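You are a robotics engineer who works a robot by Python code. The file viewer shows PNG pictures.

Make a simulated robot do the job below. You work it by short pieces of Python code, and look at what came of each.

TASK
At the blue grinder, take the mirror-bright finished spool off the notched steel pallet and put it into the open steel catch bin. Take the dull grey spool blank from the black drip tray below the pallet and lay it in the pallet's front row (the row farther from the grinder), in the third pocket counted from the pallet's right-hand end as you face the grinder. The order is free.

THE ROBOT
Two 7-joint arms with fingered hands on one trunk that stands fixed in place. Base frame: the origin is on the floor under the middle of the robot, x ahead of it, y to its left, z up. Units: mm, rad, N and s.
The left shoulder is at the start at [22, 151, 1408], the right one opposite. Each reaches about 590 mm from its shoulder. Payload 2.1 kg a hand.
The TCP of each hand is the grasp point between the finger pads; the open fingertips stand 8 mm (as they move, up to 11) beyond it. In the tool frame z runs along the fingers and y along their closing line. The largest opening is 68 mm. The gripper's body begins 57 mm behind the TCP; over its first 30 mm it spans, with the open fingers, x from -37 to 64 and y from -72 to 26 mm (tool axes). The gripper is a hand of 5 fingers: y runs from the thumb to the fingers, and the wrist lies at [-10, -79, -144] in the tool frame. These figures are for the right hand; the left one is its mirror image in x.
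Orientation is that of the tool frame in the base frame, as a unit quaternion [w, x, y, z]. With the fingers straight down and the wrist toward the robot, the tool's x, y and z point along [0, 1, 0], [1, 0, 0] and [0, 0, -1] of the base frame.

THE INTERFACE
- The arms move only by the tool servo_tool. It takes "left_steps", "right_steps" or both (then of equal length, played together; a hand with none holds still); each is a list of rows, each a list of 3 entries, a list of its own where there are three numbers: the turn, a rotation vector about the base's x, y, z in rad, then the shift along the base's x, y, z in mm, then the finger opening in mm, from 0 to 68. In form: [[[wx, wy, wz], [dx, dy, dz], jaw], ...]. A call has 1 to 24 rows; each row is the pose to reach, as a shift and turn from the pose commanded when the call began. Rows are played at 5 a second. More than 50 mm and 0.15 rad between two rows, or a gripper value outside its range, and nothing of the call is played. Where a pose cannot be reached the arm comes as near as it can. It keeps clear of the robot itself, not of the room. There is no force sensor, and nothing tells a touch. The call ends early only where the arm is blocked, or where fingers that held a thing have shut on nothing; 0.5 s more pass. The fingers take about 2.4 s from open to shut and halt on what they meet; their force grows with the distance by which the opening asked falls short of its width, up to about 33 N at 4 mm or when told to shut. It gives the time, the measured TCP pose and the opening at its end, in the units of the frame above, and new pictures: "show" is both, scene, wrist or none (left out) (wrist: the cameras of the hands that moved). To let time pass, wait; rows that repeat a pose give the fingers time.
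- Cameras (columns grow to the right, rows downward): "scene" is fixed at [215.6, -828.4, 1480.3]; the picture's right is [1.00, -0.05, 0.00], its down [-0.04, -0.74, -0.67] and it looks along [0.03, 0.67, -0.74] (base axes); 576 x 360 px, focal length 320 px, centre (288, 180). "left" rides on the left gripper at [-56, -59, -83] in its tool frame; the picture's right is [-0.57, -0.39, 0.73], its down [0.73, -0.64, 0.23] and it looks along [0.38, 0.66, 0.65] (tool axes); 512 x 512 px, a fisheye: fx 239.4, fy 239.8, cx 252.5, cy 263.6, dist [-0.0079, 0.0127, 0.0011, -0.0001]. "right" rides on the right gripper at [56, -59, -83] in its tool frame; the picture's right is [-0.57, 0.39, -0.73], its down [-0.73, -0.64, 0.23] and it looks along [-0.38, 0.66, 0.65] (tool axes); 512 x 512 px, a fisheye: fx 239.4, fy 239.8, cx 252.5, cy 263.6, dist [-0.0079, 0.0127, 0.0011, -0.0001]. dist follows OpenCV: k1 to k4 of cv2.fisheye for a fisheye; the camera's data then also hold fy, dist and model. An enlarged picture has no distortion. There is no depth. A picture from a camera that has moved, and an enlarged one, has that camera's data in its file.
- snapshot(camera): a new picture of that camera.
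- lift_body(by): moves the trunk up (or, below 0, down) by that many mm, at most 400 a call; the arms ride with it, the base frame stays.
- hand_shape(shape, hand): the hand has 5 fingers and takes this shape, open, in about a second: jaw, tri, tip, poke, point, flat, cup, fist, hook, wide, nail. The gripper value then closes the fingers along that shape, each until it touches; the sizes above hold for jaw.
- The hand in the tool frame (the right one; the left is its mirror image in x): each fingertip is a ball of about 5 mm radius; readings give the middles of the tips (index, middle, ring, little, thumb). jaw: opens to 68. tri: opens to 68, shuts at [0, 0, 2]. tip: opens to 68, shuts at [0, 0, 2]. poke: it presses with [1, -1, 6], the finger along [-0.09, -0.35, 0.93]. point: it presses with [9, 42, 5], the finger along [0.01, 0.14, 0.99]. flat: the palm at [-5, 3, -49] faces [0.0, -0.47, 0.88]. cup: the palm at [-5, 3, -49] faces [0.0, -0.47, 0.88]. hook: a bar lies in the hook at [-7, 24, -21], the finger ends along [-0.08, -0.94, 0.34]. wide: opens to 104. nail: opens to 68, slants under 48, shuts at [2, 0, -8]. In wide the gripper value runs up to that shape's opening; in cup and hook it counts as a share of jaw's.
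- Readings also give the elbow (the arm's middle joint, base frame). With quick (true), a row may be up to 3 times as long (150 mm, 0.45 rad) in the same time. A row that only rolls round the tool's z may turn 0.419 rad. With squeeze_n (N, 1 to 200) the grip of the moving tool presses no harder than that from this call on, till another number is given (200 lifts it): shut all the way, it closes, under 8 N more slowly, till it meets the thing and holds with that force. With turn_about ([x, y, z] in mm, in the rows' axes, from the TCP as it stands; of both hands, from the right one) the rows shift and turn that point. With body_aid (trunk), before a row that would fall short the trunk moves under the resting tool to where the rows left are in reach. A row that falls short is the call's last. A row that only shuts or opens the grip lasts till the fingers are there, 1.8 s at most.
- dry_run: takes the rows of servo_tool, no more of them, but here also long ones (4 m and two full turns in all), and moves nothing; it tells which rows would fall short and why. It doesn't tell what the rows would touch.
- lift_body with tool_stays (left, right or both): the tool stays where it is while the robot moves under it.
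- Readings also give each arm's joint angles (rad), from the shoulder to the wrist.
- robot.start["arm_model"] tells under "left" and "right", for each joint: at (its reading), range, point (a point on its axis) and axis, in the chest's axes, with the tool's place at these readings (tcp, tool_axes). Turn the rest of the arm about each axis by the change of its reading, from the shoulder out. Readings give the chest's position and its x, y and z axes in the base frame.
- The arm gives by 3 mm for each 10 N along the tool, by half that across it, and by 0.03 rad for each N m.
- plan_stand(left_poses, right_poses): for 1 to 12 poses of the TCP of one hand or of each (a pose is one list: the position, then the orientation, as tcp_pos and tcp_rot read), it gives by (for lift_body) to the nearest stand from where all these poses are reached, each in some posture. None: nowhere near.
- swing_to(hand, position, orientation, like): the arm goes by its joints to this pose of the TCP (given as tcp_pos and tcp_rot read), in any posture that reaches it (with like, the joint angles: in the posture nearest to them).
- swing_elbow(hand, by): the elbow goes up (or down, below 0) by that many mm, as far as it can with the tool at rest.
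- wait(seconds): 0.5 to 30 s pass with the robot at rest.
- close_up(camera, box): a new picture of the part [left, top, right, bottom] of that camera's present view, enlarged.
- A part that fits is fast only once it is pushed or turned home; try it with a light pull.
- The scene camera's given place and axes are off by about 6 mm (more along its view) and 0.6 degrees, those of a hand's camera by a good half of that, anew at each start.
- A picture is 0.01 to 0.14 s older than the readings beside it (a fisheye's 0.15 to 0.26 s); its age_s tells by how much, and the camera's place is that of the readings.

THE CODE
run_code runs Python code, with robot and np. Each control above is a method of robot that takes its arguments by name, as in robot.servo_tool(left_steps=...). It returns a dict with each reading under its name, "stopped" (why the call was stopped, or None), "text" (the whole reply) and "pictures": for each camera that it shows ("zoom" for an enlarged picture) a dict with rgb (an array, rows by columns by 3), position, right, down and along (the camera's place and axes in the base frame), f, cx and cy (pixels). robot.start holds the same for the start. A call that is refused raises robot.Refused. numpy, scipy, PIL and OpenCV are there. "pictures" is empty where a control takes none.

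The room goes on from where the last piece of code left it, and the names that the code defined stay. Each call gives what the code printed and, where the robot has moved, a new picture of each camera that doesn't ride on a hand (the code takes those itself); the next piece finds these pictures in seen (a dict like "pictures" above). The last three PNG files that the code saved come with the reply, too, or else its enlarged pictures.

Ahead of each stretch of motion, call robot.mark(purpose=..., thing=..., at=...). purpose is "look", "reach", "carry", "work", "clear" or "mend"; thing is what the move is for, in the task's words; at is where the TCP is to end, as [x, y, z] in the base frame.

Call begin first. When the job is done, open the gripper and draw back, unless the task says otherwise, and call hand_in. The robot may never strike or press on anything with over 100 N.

Request:
begin()

```text
The code runs in /workdir/runs/start0.
time_s: 0.0
left_tcp_pos: [249.2, -48.0, 1095.9]
left_tcp_rot: [-0.002, 0.707, 0.707, 0.0]
left_grip_width: 67.6
left_shape: jaw
left_fingertips: [[-4.4, 38.5, 1.9], [7.2, 38.9, 2.6], [17.9, 38.9, 0.1], [28.3, 37.2, -11.8], [0.2, -39.6, 0.8]]
left_joint angles: [0.15, 0.019, -1.002, 1.864, -0.41, -1.56, 0.948]
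left_elbow: [64.1, 132.7, 1192.9]
right_tcp_pos: [231.5, -314.6, 1078.0]
right_tcp_rot: [-0.001, 0.707, 0.707, -0.001]
right_grip_width: 67.9
right_shape: jaw
right_fingertips: [[4.2, 37.5, 2.3], [-6.9, 39.0, 2.7], [-18.2, 38.5, 0.2], [-28.4, 37.5, -12.2], [-0.3, -38.9, 0.9]]
right_joint angles: [-0.66, 0.878, 0.267, 1.92, 0.771, -0.686, 0.166]
right_elbow: [-41.0, -322.7, 1291.2]
trunk travel left (down, up): [-647.0, 256.0]
chest position: [3.9, -2.8, 1408.2]
chest axes: [[0.9999, -0.0002, -0.0101], [0.0002, 1.0, 0.002], [0.0101, -0.002, 0.9999]]
at 0 s; pictures: scene
```

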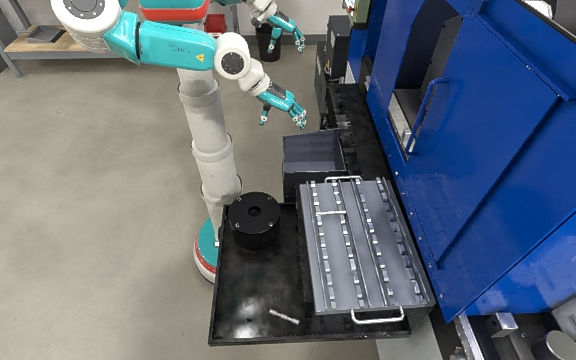

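```python
from PIL import Image
print(robot.start.keys())
print(robot.start['arm_model'])
p=robot.start['pictures']['scene']
print({k:v for k,v in p.items() if k!='rgb'})
def save(p,name,scale=1):
    im=Image.fromarray(p['rgb'])
    if scale!=1: im=im.resize((int(im.width*scale),int(im.height*scale)),Image.LANCZOS)
    im.save(name)
z1=robot.close_up(camera='scene',box=[190,110,450,355])['pictures']['zoom']
print({k:v for k,v in z1.items() if k!='rgb'},z1['rgb'].shape)
save(z1,'a.png',1.5)
z2=robot.close_up(camera='scene',box=[290,165,440,330])['pictures']['zoom']
save(z2,'b.png',1.5)
r=robot.snapshot(camera='right')['pictures']['right']
print({k:v for k,v in r.items() if k!='rgb'})
save(r,'c.png',1.5)
```

```text
dict_keys(['stopped', 'text', 'time_s', 'left_tcp_pos', 'left_tcp_rot', 'left_grip_width', 'left_shape', 'left_fingertips', 'left_joint angles', 'left_elbow', 'right_tcp_pos', 'right_tcp_rot', 'right_grip_width', 'right_shape', 'right_fingertips', 'right_joint angles', 'right_elbow', 'trunk travel left (down, up)', 'chest position', 'chest axes', 'pictures', 'arm_model'])
{'left': {'at': [0.14923, 0.01833, -1.00182, 1.86331, -0.41033, -1.55963, 0.94771], 'range': [[-1.15192, 2.96706], [-0.40143, 2.56563], [-2.56563, 2.56563], [0.03491, 2.51327], [-2.86234, 2.86234], [-2.00713, 2.00713], [-3.00197, 3.00197]], 'point': [[17.7, 94.5, 0.0], [17.7, 153.7, -0.1], [27.6, 154.8, -64.9], [64.1, 135.9, -214.3], [101.9, 77.8, -215.2], [166.2, -33.4, -167.3], [199.8, -33.5, -210.9]], 'axis': [[0.0, -1.0, 0.002], [0.9886, 0.0003, 0.1503], [-0.1503, -0.0163, 0.9885], [-0.8314, -0.539, -0.1353], [-0.4689, 0.8111, -0.3497], [-0.6434, -0.5849, -0.4938], [-0.6103, 0.0025, 0.7922]], 'slides': [False, False, False, False, False, False, False], 'tcp': [247.0, -43.7, -310.2], 'tool_axes':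 [[0.0002, 1.0, -0.003], [0.9999, -0.0002, 0.0107], [0.0107, -0.003, -0.9999]]}, 'right': {'at': [-0.66026, 0.87738, 0.26686, 1.91934, 0.77109, -0.68644, 0.16668], 'range': [[-1.15192, 2.96706], [-0.40143, 2.56563], [-2.56563, 2.56563], [0.03491, 2.51327], [-2.86234, 2.86234], [-2.00713, 2.00713], [-3.00197, 3.00197]], 'point': [[17.7, -88.8, 0.4], [17.7, -148.0, 0.5], [-7.9, -198.5, -32.5], [-45.2, -320.5, -120.4], [15.5, -333.6, -151.1], [148.1, -319.4, -182.9], [181.7, -319.6, -226.4]], 'axis': [[0.0, -1.0, 0.002], [-0.7909, 0.0013, 0.612], [-0.3912, -0.7701, -0.5039], [0.2455, -0.615, 0.7494], [0.9672, 0.1038, -0.2317], [0.1309, -0.9858, 0.105], [0.6104, -0.0033, -0.7921]], 'slides': [False, False, False, False, False, False, False], 'tcp': [228.9, -310.1, -325.9], 'tool_axes': [[0.0005, 1.0, -0.0038], [0.9999, -0.0004, 0.0108], [0.0108, -0.0038, -0.9999]]}}
{'position': array([ 215.6, -828.4, 1480.3]), 'right': array([ 0.9987, -0.0502,  0.    ]), 'down': array([-0.0373, -0.7411, -0.6704]), 'along': array([ 0.0337,  0.6696, -0.742 ]), 'f': 319.7, 'cx': 288.0, 'cy': 180.0, 'age_s': 0.048}
{'position': array([ 215.6, -828.4, 1480.3]), 'right': array([ 0.9987, -0.0502,  0.    ]), 'down': array([-0.0373, -0.7411, -0.6704]), 'along': array([ 0.0337,  0.6696, -0.742 ]), 'f': 469.7, 'cx': 241.0, 'cy': 102.9, 'age_s': 0.048} (360, 576, 3)
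{'position': array([ 171.7, -258.2, 1161.1]), 'right': array([ 0.3875, -0.5673,  0.7267]), 'down': array([-0.6408, -0.7324, -0.2301]), 'along': array([ 0.6628, -0.3764, -0.6473]), 'f': 239.4, 'cx': 252.5, 'cy': 263.6, 'fy': 239.8, 'dist': array([-0.0079,  0.0127,  0.0011, -0.0001]), 'model': 'fisheye', 'age_s': 0.18}
at 0 s; pictures: a.png, b.png, c.png
```

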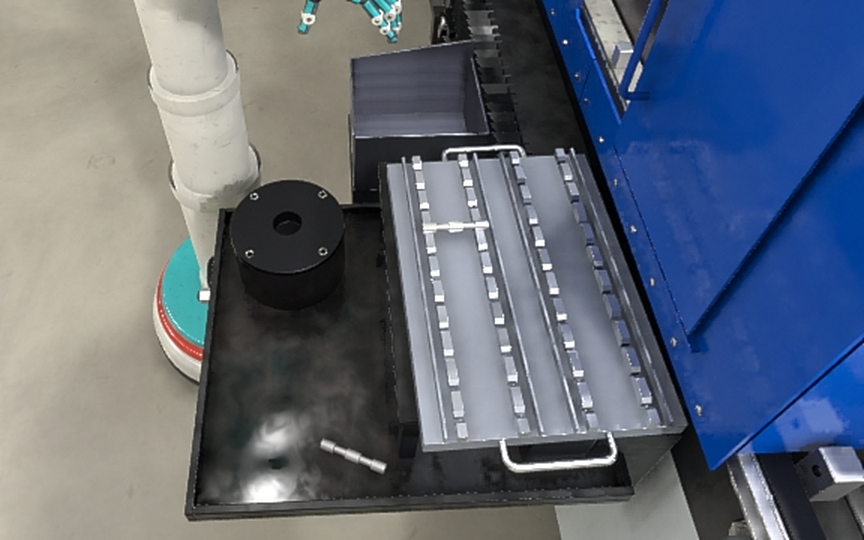

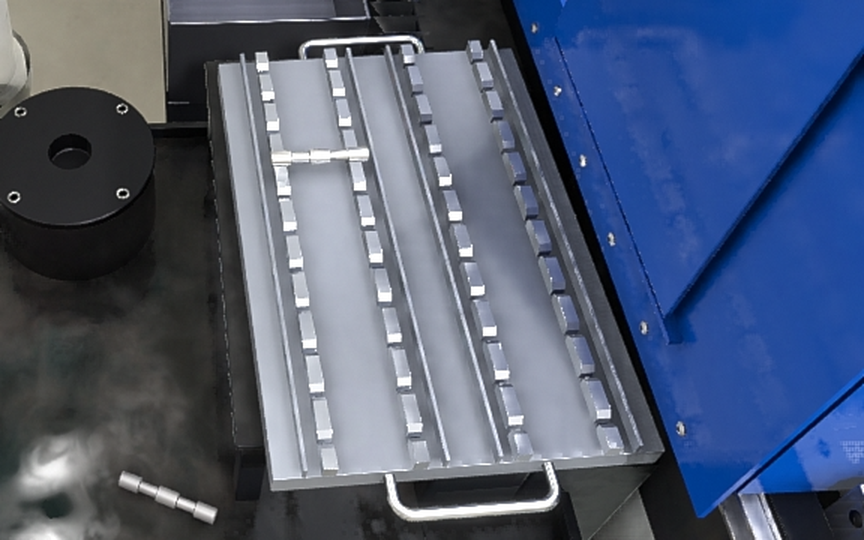

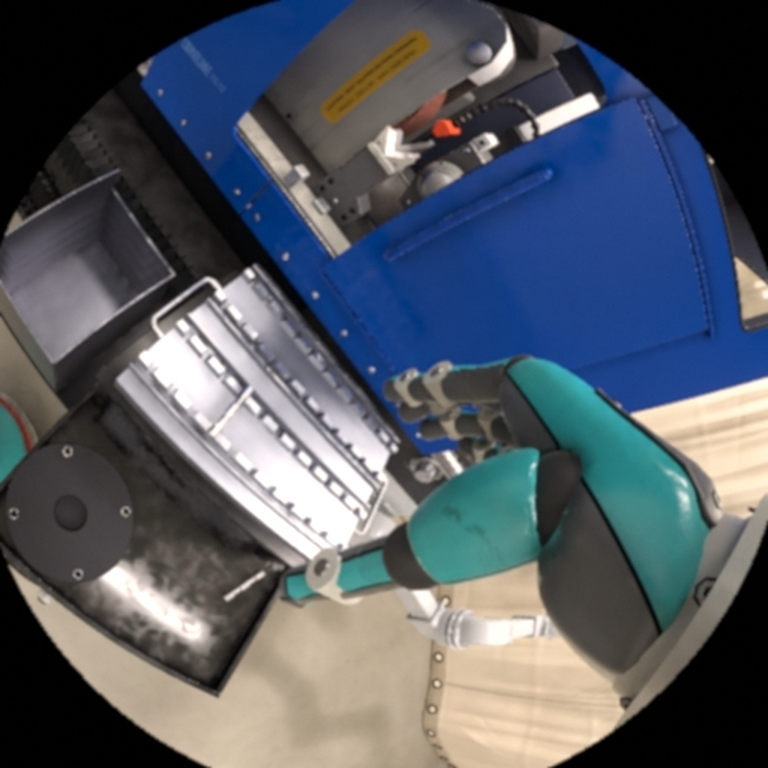

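```python
import cv2
from scipy.spatial.transform import Rotation as Rot
def zoom(cam,box,name=None,scale=1.5):
    z=robot.close_up(camera=cam,box=box)['pictures']['zoom']
    z['scale']=scale
    if name: save(z,name,scale)
    return z
def ray(p,u,v,scaled=True):
    s=p.get('scale',1) if scaled else 1
    u=(u+0.5)/s-0.5 if False else u/s; v=v/s
    if p.get('model')=='fisheye':
        K=np.array([[p['f'],0,p['cx']],[0,p['fy'],p['cy']],[0,0,1]])
        x,y=cv2.fisheye.undistortPoints(np.array([[[u,v]]],float),K,np.array(p['dist'],float))[0,0]
    else:
        x=(u-p['cx'])/p['f']; y=(v-p['cy'])/p.get('fy',p['f'])
    d=x*np.array(p['right'])+y*np.array(p['down'])+np.array(p['along'])
    return np.array(p['position'],float),d/np.linalg.norm(d)
def tri(*rays):
    A=np.zeros((3,3));b=np.zeros(3)
    for o,d in rays:
        M=np.eye(3)-np.outer(d,d);A+=M;b+=M@o
    x=np.linalg.solve(A,b)
    return x.round(1),[round(float(np.linalg.norm(np.cross(x-o,d))),1) for o,d in rays]
def onz(r,z):
    o,d=r; return (o+d*(z-o[2])/d[2]).round(1)
def proj(p,X):
    X=np.array(X,float)-np.array(p['position'])
    c=np.array([X@p['right'],X@p['down'],X@p['along']])
    s=p.get('scale',1)
    if p.get('model')=='fisheye':
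        K=np.array([[p['f'],0,p['cx']],[0,p['fy'],p['cy']],[0,0,1]])
        uv=cv2.fisheye.projectPoints(c.reshape(1,1,3),np.zeros(3),np.zeros(3),K,np.array(p['dist'],float))[0][0,0]
        return uv*s
    return np.array([p['cx']+p['f']*c[0]/c[2],p['cy']+p.get('fy',p['f'])*c[1]/c[2]])*s
s_fin=zoom('scene',[290,182,386,242],'a.png',2)
r_fin=zoom('right',[100,220,210,330],'b.png',2)
print({k:v for k,v in r_fin.items() if k!='rgb'},r_fin['rgb'].shape)
l=robot.snapshot(camera='left')['pictures']['left']; l['scale']=1.5
save(l,'c.png',1.5)
```

```text
{'position': array([ 171.7, -258.2, 1161.1]), 'right': array([ 0.3875, -0.5673,  0.7267]), 'down': array([-0.6408, -0.7324, -0.2301]), 'along': array([ 0.6628, -0.3764, -0.6473]), 'f': 875.3, 'cx': 669.0, 'cy': 204.2, 'age_s': 0.18, 'scale': 2} (512, 512, 3)
at 0 s; pictures: a.png, b.png, c.png
```

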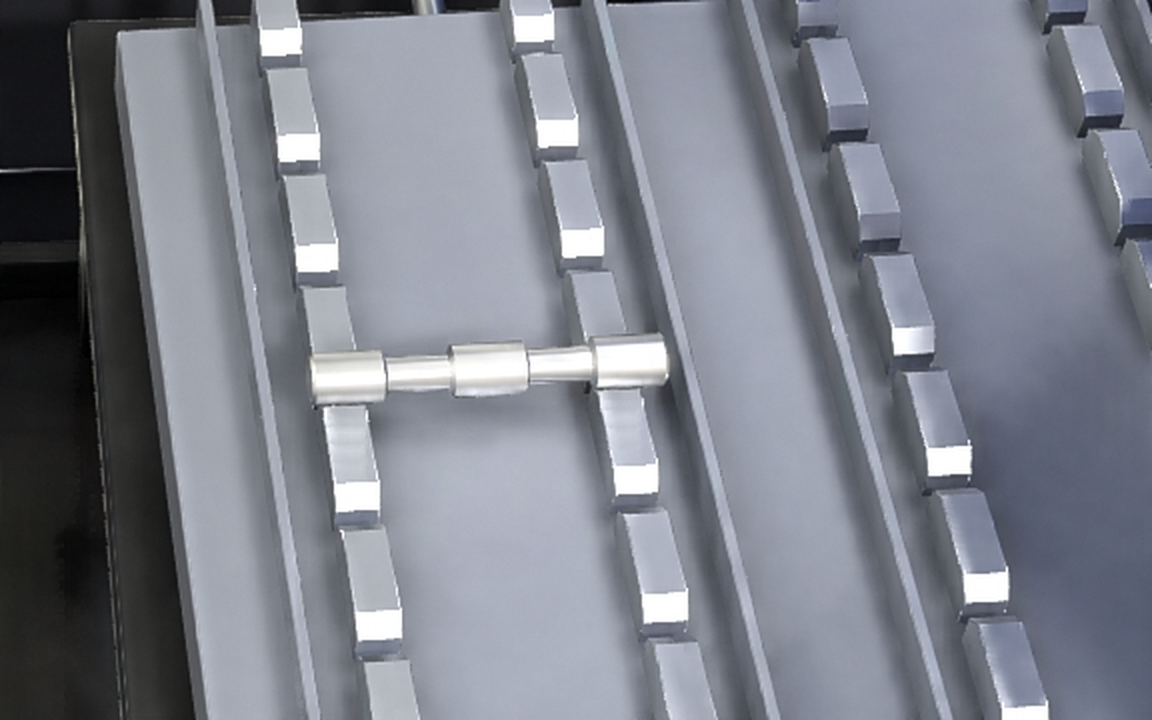

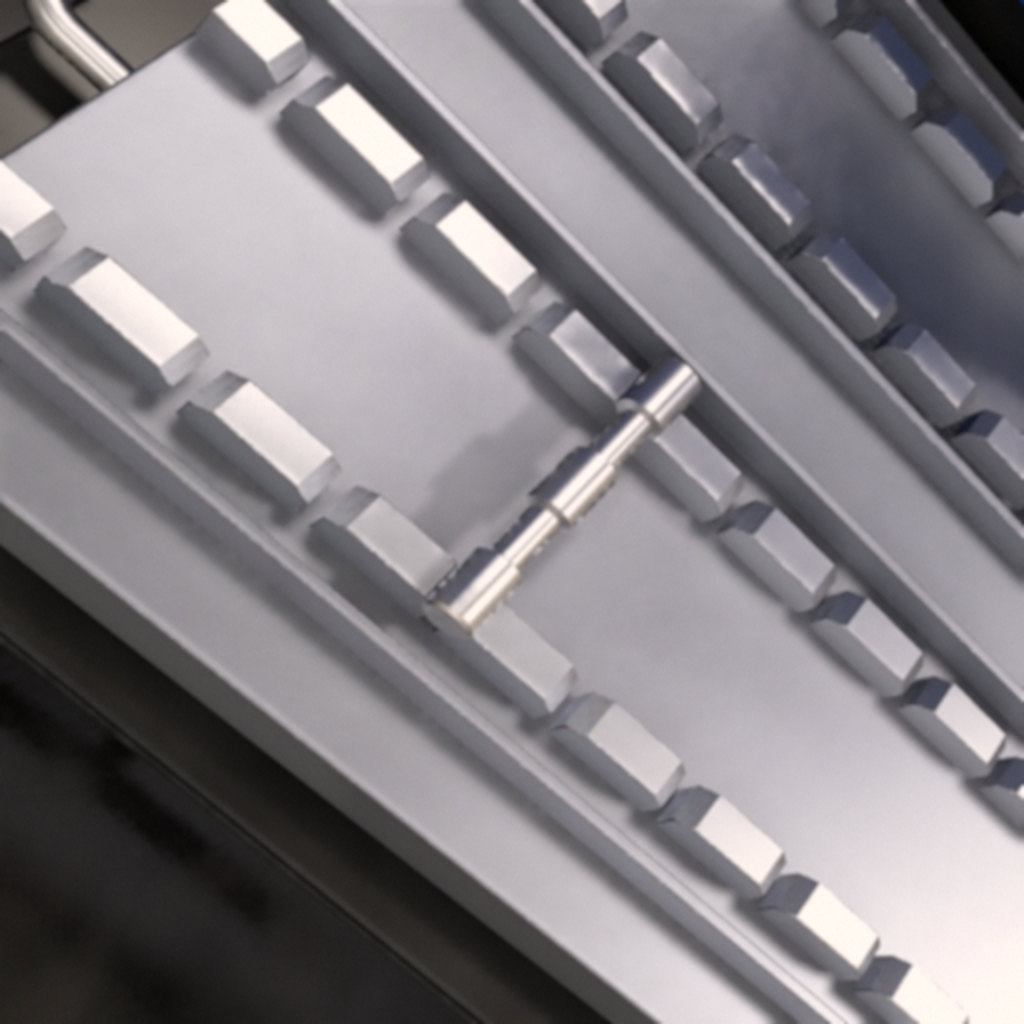

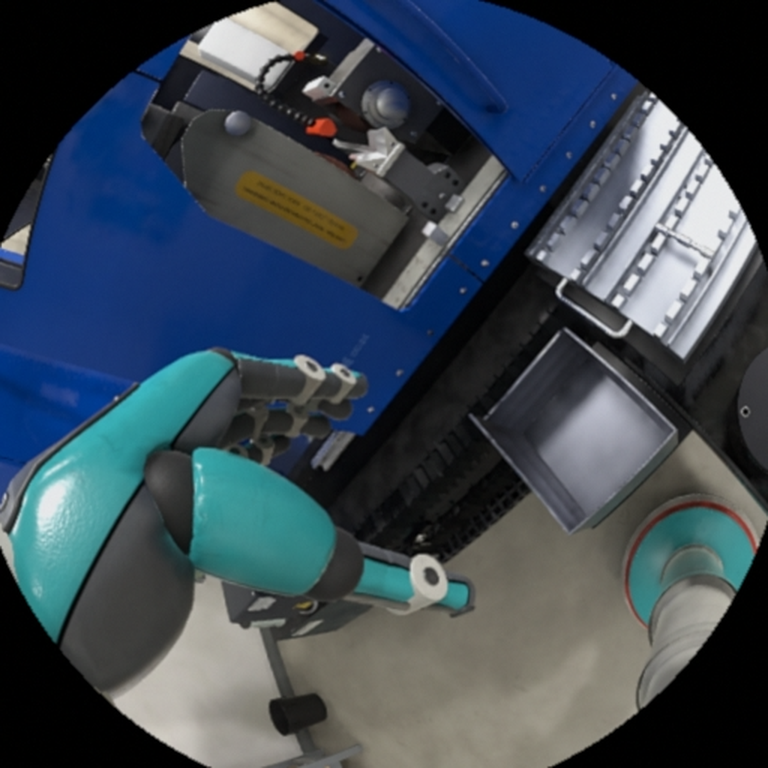

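```python
l_fin=zoom('left',[410,115,500,205],'a.png',2)
s_bl=zoom('scene',[250,285,346,345],'b.png',2)
r_bl=zoom('right',[120,345,210,435],'c.png',2)
print({k:v for k,v in l_fin.items() if k!='rgb'})
print({k:v for k,v in r_bl.items() if k!='rgb'})
```

```text
{'position': array([ 191.6, -105.1, 1176.2]), 'right': array([-0.389 , -0.5656, -0.7272]), 'down': array([-0.6397,  0.7337, -0.2286]), 'along': array([ 0.6628,  0.3763, -0.6474]), 'f': 276.8, 'cx': -81.8, 'cy': 593.4, 'age_s': 0.234, 'scale': 2}
{'position': array([ 171.7, -258.2, 1161.1]), 'right': array([ 0.3875, -0.5673,  0.7267]), 'down': array([-0.6408, -0.7324, -0.2301]), 'along': array([ 0.6628, -0.3764, -0.6473]), 'f': 797.2, 'cx': 639.0, 'cy': -285.2, 'age_s': 0.18, 'scale': 2}
at 0 s; pictures: a.png, b.png, c.png
```

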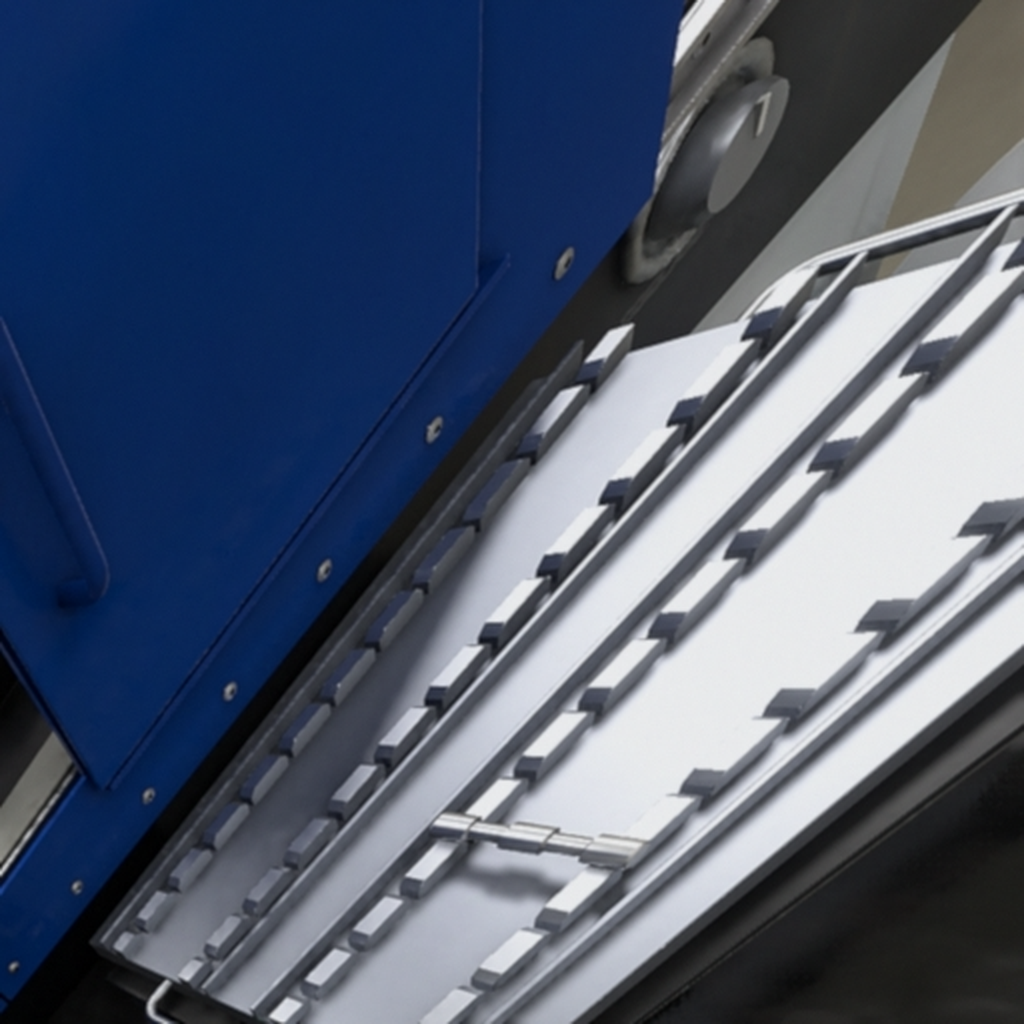

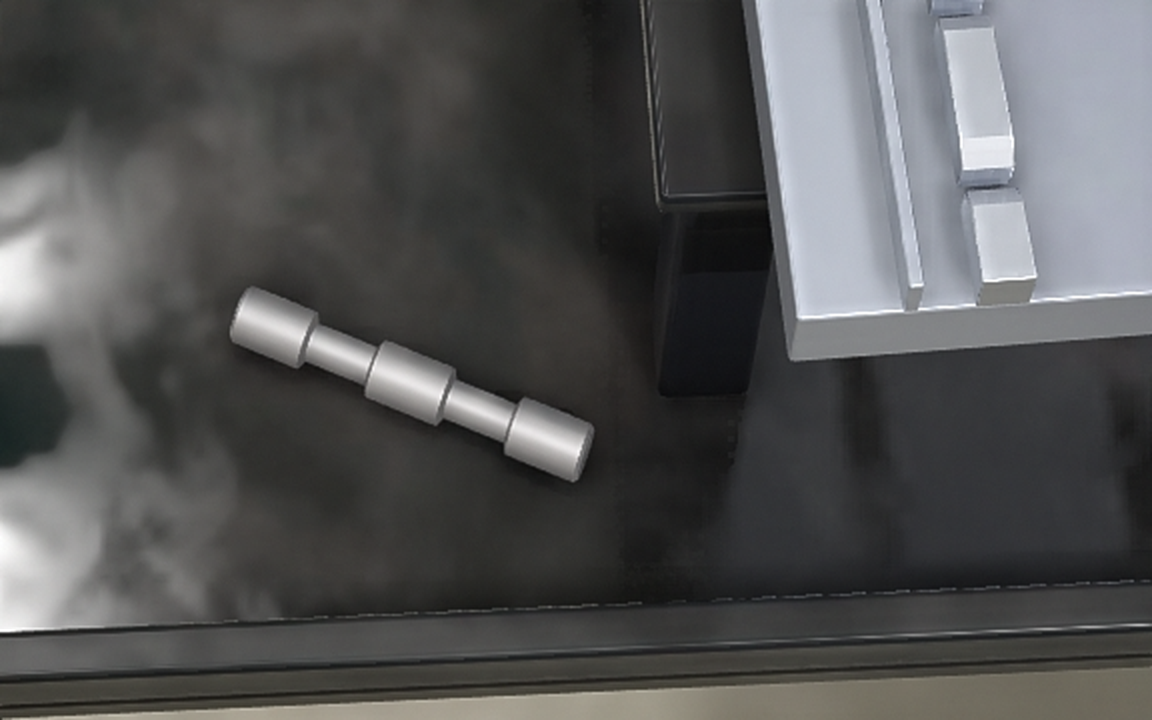

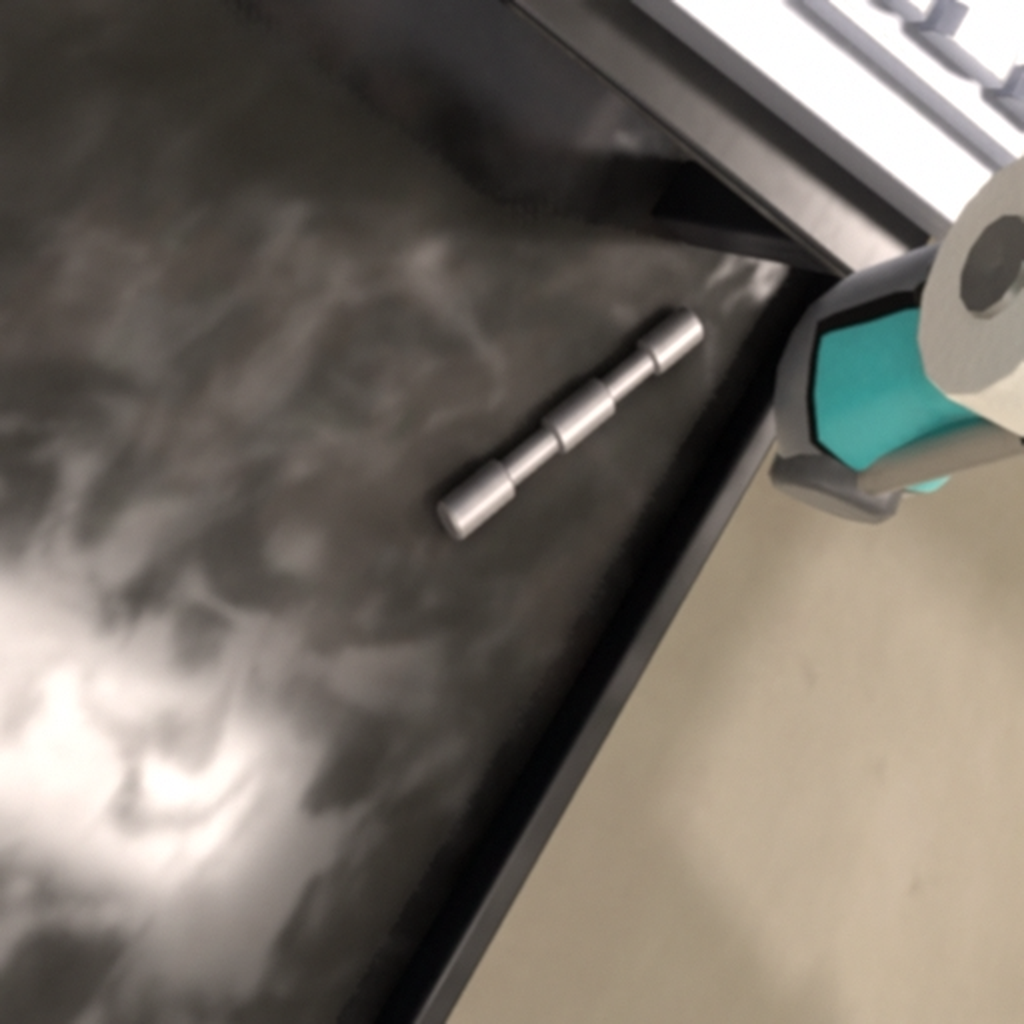

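```python
print('fin mid',tri(ray(s_fin,489,369),ray(r_fin,574,486),ray(l_fin,530,837)))
print('fin mid s,r',tri(ray(s_fin,489,369),ray(r_fin,574,486)))
print('fin mid l,r',tri(ray(l_fin,530,837),ray(r_fin,574,486)))
print('fin near end',tri(ray(s_fin,312,378),ray(r_fin,450,615),ray(l_fin,636,854)))
print('fin far end',tri(ray(s_fin,667,359),ray(r_fin,683,374),ray(l_fin,437,824)))
print('bl mid',tri(ray(s_bl,410,383),ray(r_bl,579,415)))
print('bl near',tri(ray(s_bl,241,314),ray(r_bl,451,521)))
print('bl far',tri(ray(s_bl,585,453),ray(r_bl,693,322)))
s_p=zoom('scene',[295,255,391,320],'a.png',2)
r_p=zoom('right',[170,290,260,380],'b.png',2)
s_bin=zoom('scene',[260,120,380,205],'c.png',2)
```

```text
fin mid (array([ 353.6, -323.5,  783.3]), [2.5, 3.0, 2.7])
fin mid s,r (array([ 355.7, -321.2,  778.7]), [1.4, 1.4])
fin mid l,r (array([ 346.7, -318.7,  796.2]), [0.7, 0.7])
fin near end (array([ 314.2, -324.2,  784. ]), [2.0, 2.9, 2.4])
fin far end (array([ 394.1, -322.6,  782.2]), [2.6, 3.1, 2.3])
bl mid (array([ 219.3, -536.7,  629.1]), [1.1, 1.1])
bl near (array([ 183.1, -520.5,  629.8]), [1.0, 1.0])
bl far (array([ 255.7, -553.1,  629. ]), [1.3, 1.3])
at 0 s; pictures: a.png, b.png, c.png
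```

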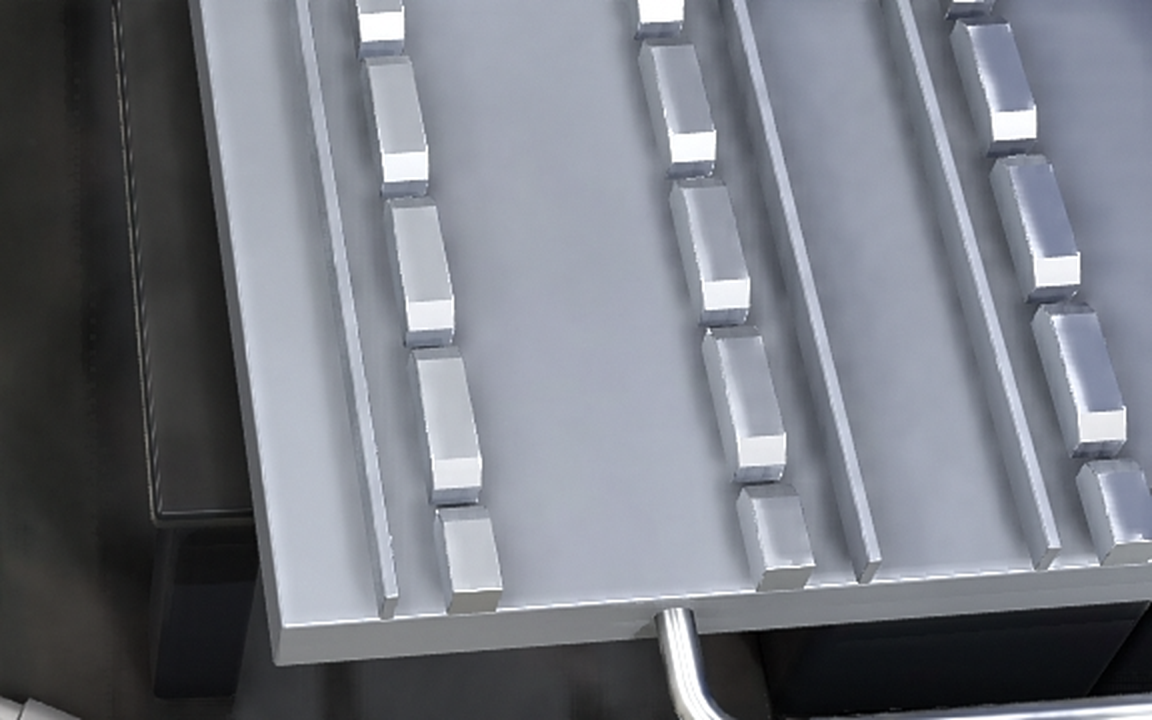

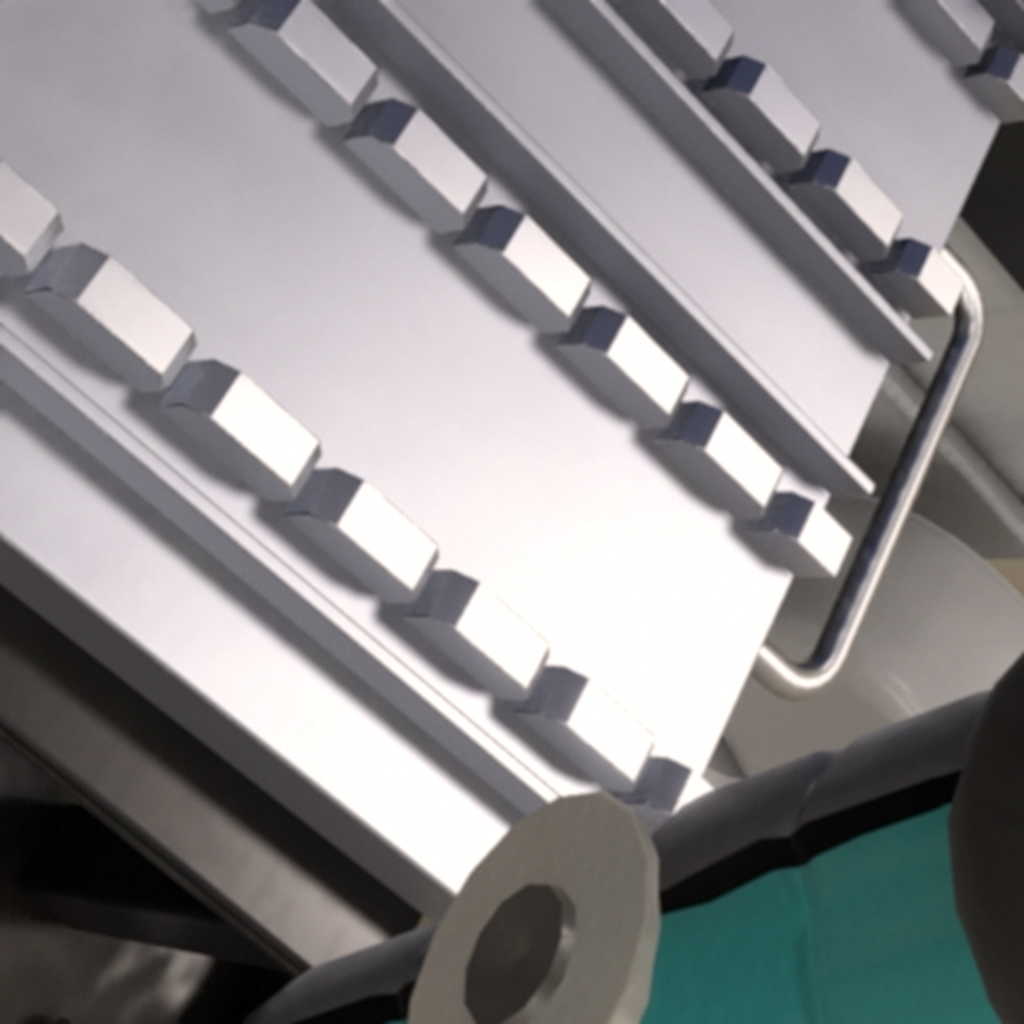

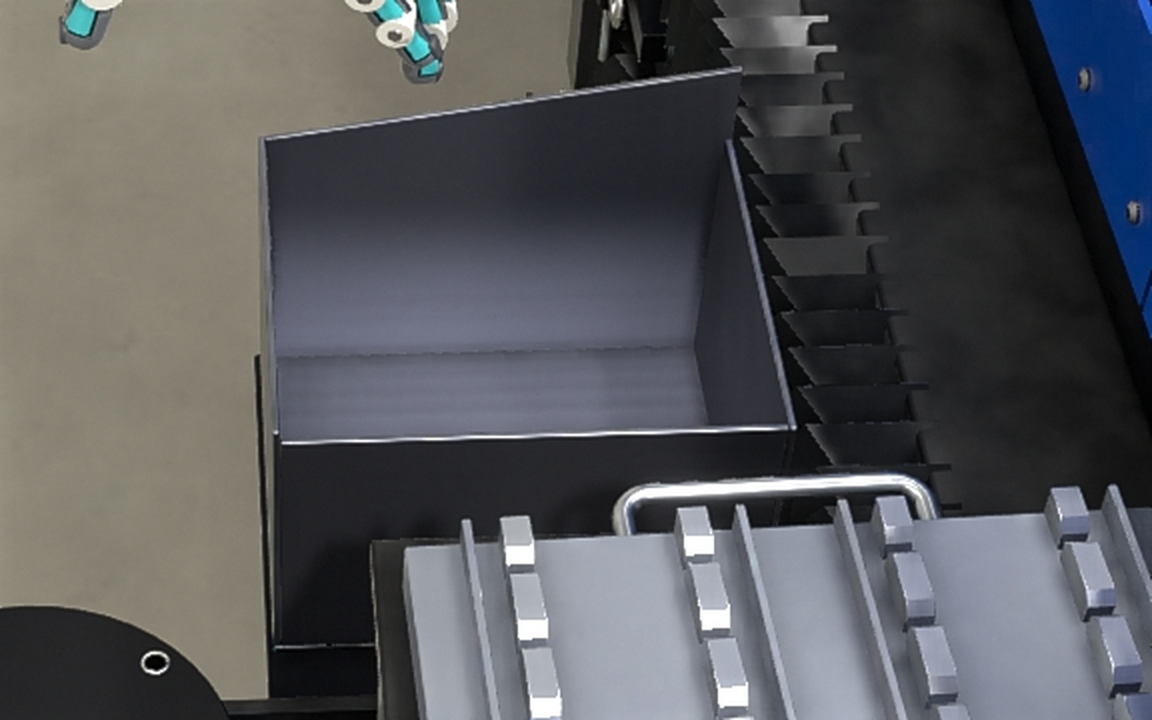

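```python
l_bin=zoom('left',[305,210,460,365],'a.png',2)
r_bin=zoom('right',[10,110,150,260],'b.png',2)
s_h=zoom('scene',[240,70,336,135],'c.png',2)
```

```text
at 0 s; pictures: a.png, b.png, c.png
```

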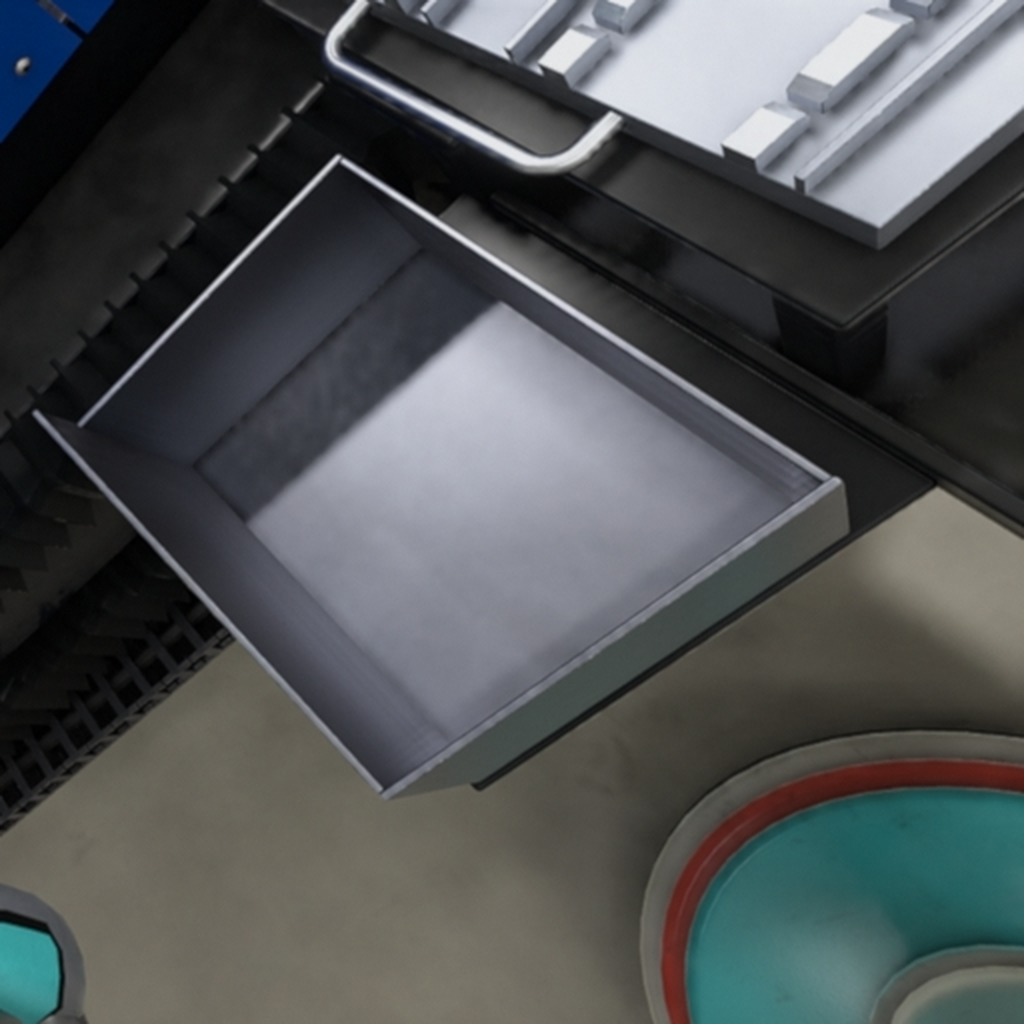

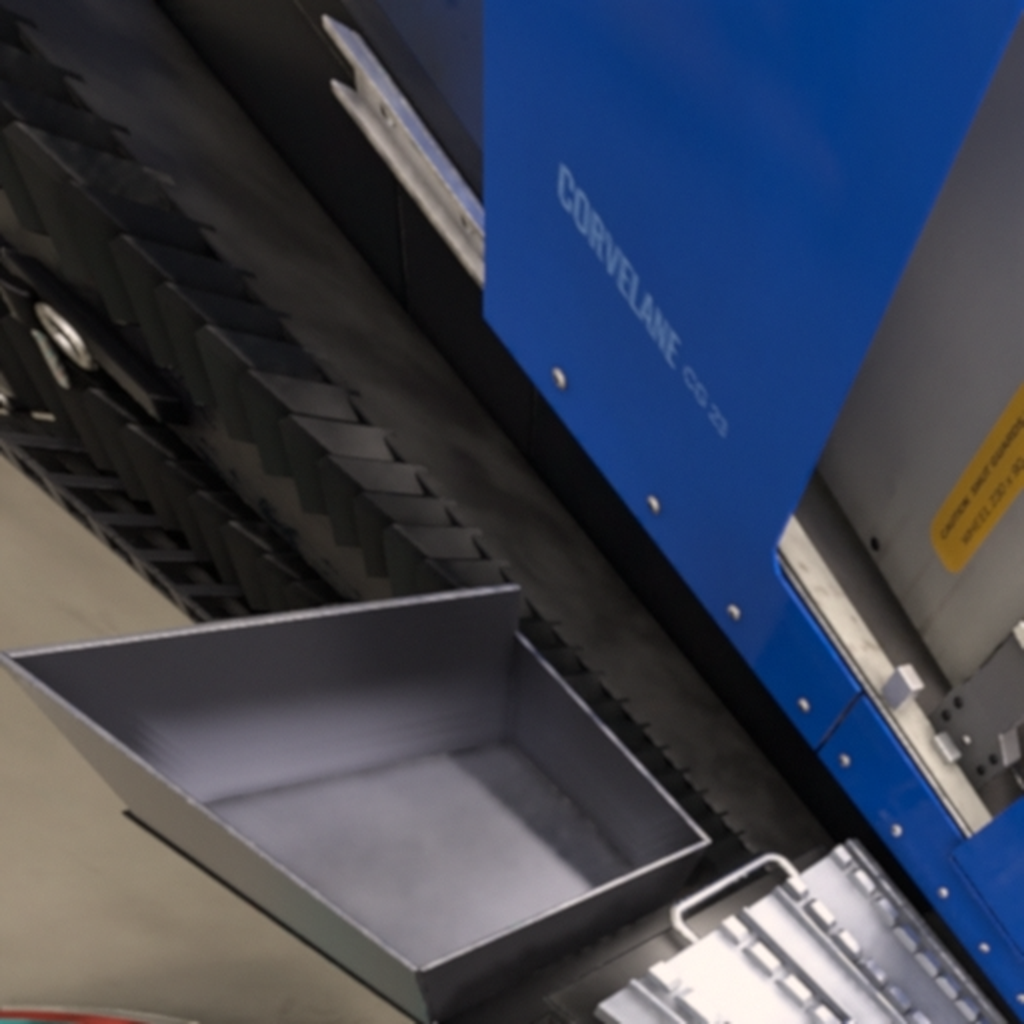

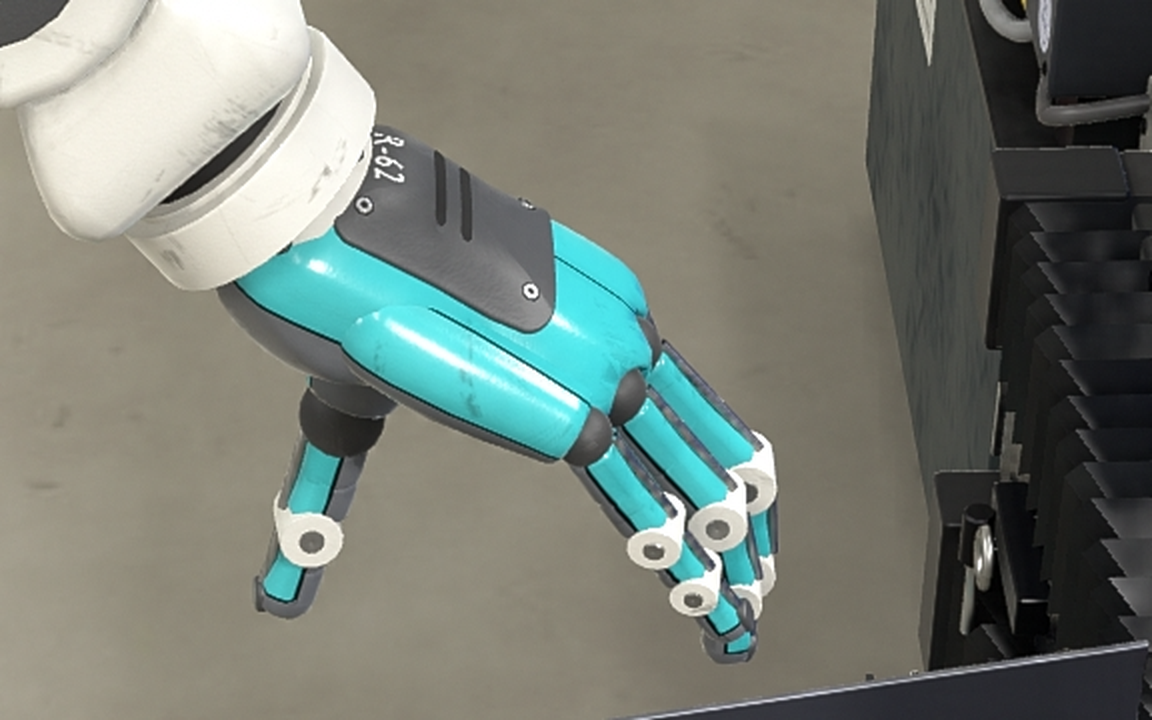

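```python
from scipy.optimize import least_squares
for n in ['s_fin','s_bl','s_p','s_bin','s_h']: globals()[n]['cam']='scene'
for n in ['r_fin','r_bl','r_p','r_bin']: globals()[n]['cam']='right'
for n in ['l_fin','l_bin']: globals()[n]['cam']='left'
OBS={
'fin_mid':[(s_fin,489,369),(r_fin,574,486),(l_fin,530,837)],
'fin_near':[(s_fin,312,378),(r_fin,450,615),(l_fin,636,854)],
'fin_far':[(s_fin,667,359),(r_fin,683,374),(l_fin,437,824)],
'bl_mid':[(s_bl,410,383),(r_bl,579,415)],
'bl_near':[(s_bl,241,314),(r_bl,451,521)],
'bl_far':[(s_bl,585,453),(r_bl,693,322)],
'bin_-x-y':[(s_bin,276,433),(l_bin,838,481),(r_bin,421,971)],
'bin_+x-y':[(s_bin,793,428),(l_bin,339,158),(r_bin,707,841)],
'bin_-x+y':[(s_bin,262,139),(l_bin,385,795),(r_bin,3,656)],
'bin_+x+y':[(s_bin,730,142),(l_bin,81,425),(r_bin,518,632)],
'bin_+x+y_hi':[(s_bin,740,69),(l_bin,36,412),(r_bin,519,588)],
'bin_floor_+x+y':[(s_bin,694,346),(l_bin,194,465),(r_bin,506,742)],
'pal_-x+y':[(s_bin,405,548),(l_bin,880,230),(r_bin,597,1006)],
'nT2a':[(s_p,462,358),(r_p,589,680)],'nT2b':[(s_p,418,362),(r_p,566,722)],'nT2c':[(s_p,434,459),(r_p,635,785)],'nT2d':[(s_p,480,456),(r_p,654,742)],
'nT3a':[(s_p,436,206),(r_p,479,585)],'nT3b':[(s_p,391,209),(r_p,454,628)],'nT3c':[(s_p,409,302),(r_p,528,691)],'nT3d':[(s_p,453,299),(r_p,549,648)],
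'nT4a':[(s_p,411,63),(r_p,364,481)],'nT4b':[(s_p,368,65),(r_p,336,524)],'nT4c':[(s_p,383,153),(r_p,414,592)],'nT4d':[(s_p,426,151),(r_p,438,549)],
'fT2a':[(s_p,760,338),(r_p,723,411),(l_fin,923,339)],'fT2b':[(s_p,714,341),(r_p,704,448),(l_fin,960,336)],'fT2c':[(s_p,738,438),(r_p,764,506)],'fT2d':[(s_p,784,434),(r_p,781,468)],
'fT3a':[(s_p,724,186),(r_p,627,315),(l_fin,826,441)],'fT3b':[(s_p,679,189),(r_p,607,352),(l_fin,860,438)],'fT3c':[(s_p,703,280),(r_p,669,414)],'fT3d':[(s_p,748,277),(r_p,689,377)],
'fT4a':[(s_p,694,43),(r_p,525,214),(l_fin,740,532)],'fT4b':[(s_p,650,45),(r_p,503,251),(l_fin,771,531)],'fT4c':[(s_p,671,134),(r_p,569,317)],'fT4d':[(s_p,715,131),(r_p,590,280)],
}
CORR={c:np.zeros(6) for c in ['scene','left','right']}
def cor(p,e=None):
    if e is None: e=CORR[p['cam']]
    R=np.array([p['right'],p['down'],p['along']]).T
    R2=R@Rot.from_rotvec(e[:3]).as_matrix()
    q=dict(p); q['position']=np.array(p['position'])+R@e[3:]; q['right'],q['down'],q['along']=R2.T
    return q
def Rq(q): return Rot.from_quat([q[1],q[2],q[3],q[0]])
st=robot.start
KNOWN=[(s_h,288,598,np.array(st['right_tcp_pos'])+Rq(st['right_tcp_rot']).apply(st['right_fingertips'][4]),1.5)]
def BA(verbose=True):
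    names=list(OBS); cams=list(CORR)
    X0=np.array([tri(*[ray(p,u,v) for p,u,v in OBS[n]])[0] for n in names])
    sig={'scene':np.array([.007]*3+[4,4,6]),'left':np.array([.004]*3+[2,2,3]),'right':np.array([.004]*3+[2,2,3])}
    def res(x):
        E={c:x[6*i:6*i+6] for i,c in enumerate(cams)}
        X=x[18:].reshape(-1,3); out=[E[c]/sig[c] for c in cams]; cache={}
        def C(p):
            if id(p) not in cache: cache[id(p)]=cor(p,E[p['cam']])
            return cache[id(p)]
        for n,P in zip(names,X):
            for p,u,v in OBS[n]:
                o,d=ray(C(p),u,v); w=P-o; out.append((w-d*(w@d))/0.5)
        for p,u,v,P,s in KNOWN:
            o,d=ray(C(p),u,v); w=P-o; out.append((w-d*(w@d))/s)
        return np.concatenate(out)
    s=least_squares(res,np.r_[np.zeros(18),X0.ravel()],x_scale=np.r_[np.concatenate([sig[c] for c in cams]),np.ones(X0.size)],max_nfev=8)
    for i,c in enumerate(cams): CORR[c]=s.x[6*i:6*i+6]; print(c,CORR[c].round(4))
    sd=np.sqrt(np.diag(np.linalg.inv(s.jac.T@s.jac)))[18:].reshape(-1,3)
    PT={n:P for n,P in zip(names,s.x[18:].reshape(-1,3))}
    if verbose:
        for n,q in zip(names,sd): print(n,PT[n].round(1),q.round(1),tri(*[ray(cor(p),u,v) for p,u,v in OBS[n]])[1])
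    print('cost',s.cost)
    return PT
PT=BA()
```

```text
scene [-3.3000e-03 -2.2000e-03 -1.6000e-03  2.4600e+00 -2.4800e-02  2.2138e+00]
left [-1.5000e-03 -1.6000e-03  3.1000e-03  9.2600e-02 -1.2624e+00  5.1856e+00]
right [ 1.6000e-03  3.7000e-03 -4.0000e-04  1.1542e+00 -5.3560e-01  1.3485e+00]
fin_mid [ 356.9 -323.5  779.3] [2.  1.8 3. ] [0.2, 0.8, 0.7]
fin_near [ 317.4 -324.2  779.6] [1.8 1.8 3. ] [0.5, 0.6, 0.3]
fin_far [ 397.3 -322.5  778.5] [2.2 1.8 3.1] [0.2, 0.1, 0.1]
bl_mid [ 221.7 -538.9  629.4] [2.  2.8 4.2] [0.2, 0.2]
bl_near [ 185.6 -522.8  629.7] [2.  2.7 4.2] [0.2, 0.2]
bl_far [ 258.1 -555.2  629.6] [2.1 2.9 4.3] [0.0, 0.0]
bin_-x-y [ 239.9 -145.2  759.3] [1.6 1.9 3.3] [0.5, 0.8, 1.2]
bin_+x-y [ 431.2 -144.4  752.5] [2.5 2.  3.4] [0.3, 0.4, 0.5]
bin_-x+y [240.7  19.3 760.2] [1.8 2.9 3.8] [0.1, 0.1, 0.2]
bin_+x+y [432.5  16.9 753.4] [2.6 2.8 3.8] [0.5, 0.5, 1.0]
bin_+x+y_hi [432.6  18.  790. ] [2.6 2.8 3.5] [0.4, 0.3, 0.4]
bin_floor_+x+y [429.3  16.7 635. ] [2.8 3.  4.8] [1.0, 0.5, 1.3]
pal_-x+y [ 282.2 -205.9  763.1] [1.7 1.7 3.2] [0.3, 0.2, 0.4]
nT2a [ 333.4 -528.9  776.1] [2.  2.6 3.2] [0.1, 0.1]
nT2b [ 324.5 -529.1  775.6] [2.  2.6 3.2] [0.0, 0.0]
nT2c [ 324.4 -549.9  777. ] [2.  2.7 3.2] [0.4, 0.4]
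nT2d [ 333.6 -549.6  776.6] [2.  2.7 3.2] [0.6, 0.6]
nT3a [ 332.5 -495.8  776.2] [2.  2.4 3.1] [0.2, 0.2]
nT3b [ 323.1 -495.9  776.1] [1.9 2.4 3.1] [0.0, 0.0]
nT3c [ 323.8 -516.9  776.9] [1.9 2.5 3.1] [0.3, 0.3]
nT3d [ 332.9 -516.6  776.6] [2.  2.5 3.1] [0.5, 0.5]
nT4a [ 331.7 -462.6  776.3] [1.9 2.2 3.1] [0.0, 0.0]
nT4b [ 322.4 -462.6  776.3] [1.9 2.2 3.1] [0.0, 0.0]
nT4c [ 322.7 -483.7  777.1] [1.9 2.3 3.1] [0.2, 0.2]
nT4d [ 331.9 -483.5  776.8] [2.  2.3 3.1] [0.2, 0.2]
fT2a [ 395.8 -527.4  776.3] [2.3 2.6 3.2] [0.5, 0.6, 0.8]
fT2b [ 386.4 -527.3  775.4] [2.2 2.6 3.2] [0.5, 0.3, 0.2]
fT2c [ 386.8 -548.1  776.1] [2.3 2.7 3.2] [0.1, 0.1]
fT2d [ 396.3 -547.7  776. ] [2.3 2.7 3.2] [0.0, 0.0]
fT3a [ 394.8 -493.9  776.2] [2.2 2.4 3.1] [0.5, 0.2, 0.4]
fT3b [ 385.3 -494.   775.8] [2.2 2.4 3.1] [0.6, 0.6, 0.4]
fT3c [ 385.8 -514.8  776.5] [2.2 2.5 3.2] [0.0, 0.0]
fT3d [ 395.2 -514.6  776.6] [2.3 2.5 3.2] [0.1, 0.1]
fT4a [ 394.  -460.7  776. ] [2.2 2.3 3.1] [0.1, 0.2, 0.3]
fT4b [ 384.4 -460.6  775.8] [2.2 2.2 3.1] [0.1, 0.7, 0.7]
fT4c [ 385.  -481.9  776.4] [2.2 2.4 3.2] [0.1, 0.1]
fT4d [ 394.5 -481.7  776.3] [2.2 2.4 3.2] [0.2, 0.2]
cost 36.72172402641198
at 0 s; pictures: none, as the robot has not moved
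```

```python
R0=Rot.from_matrix(np.array([[0,1,0],[1,0,0],[0,0,-1]]).T)
def ori(yaw,tx=0,ty=0):
    # yaw: heading of tool y; tx: tilt about tool x; ty: tilt about tool y (deg)
    return Rot.from_euler('z',yaw,degrees=True)*R0*Rot.from_euler('x',tx,degrees=True)*Rot.from_euler('y',ty,degrees=True)
def qw(R):
    q=R.as_quat(); return [float(q[3]),float(q[0]),float(q[1]),float(q[2])]
def pose(p,R): return [float(x) for x in p]+qw(R)
def ps(*poses,hand='right'):
    try:
        r=robot.plan_stand(**{hand+'_poses':list(poses)}); return r['text']
    except robot.Refused as e: return 'REF '+str(e)
for nm,p,yaws in [('fin',(357,-323.5,781),(-88.5,91.5)),('bin',(345,-65,650),(-88.5,-45,0,45,91.5)),('blank',(221.7,-538.9,632),(-114,66)),('pocket',(358.7,-488.8,782),(-88.5,91.5))]:
    for y in yaws:
        print(nm,y,ps(pose(p,ori(y))))
print(ori(0,20).apply([-10,-79,-144]))
```

```text
fin -88.5 by: -400.0
fin 91.5 by: -500.0
bin -88.5 by: -500.0
bin -45 by: -600.0
bin 0 by: -500.0
bin 45 by: -400.0
bin 91.5 by: -500.0
blank -114 by: -600.0
blank 66 by: None
pocket -88.5 by: -500.0
pocket 91.5 by: None
[-24.9848164  -10.         162.33532872]
at 0 s; pictures: scene
```

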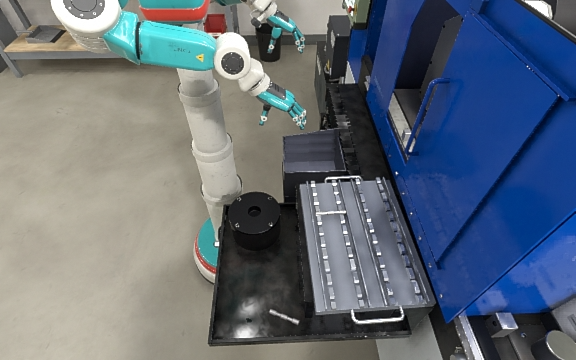

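```python
s_t=zoom('scene',[190,180,330,350],'a.png',2); s_t['cam']='scene'
r0=robot.snapshot(camera='right')['pictures']['right']; r0['scale']=2.5; r0['cam']='right'; save(r0,'b.png',2.5)
s_l=zoom('scene',[130,0,400,150],'c.png',2); s_l['cam']='scene'
```

```text
at 0 s; pictures: a.png, b.png, c.png
```

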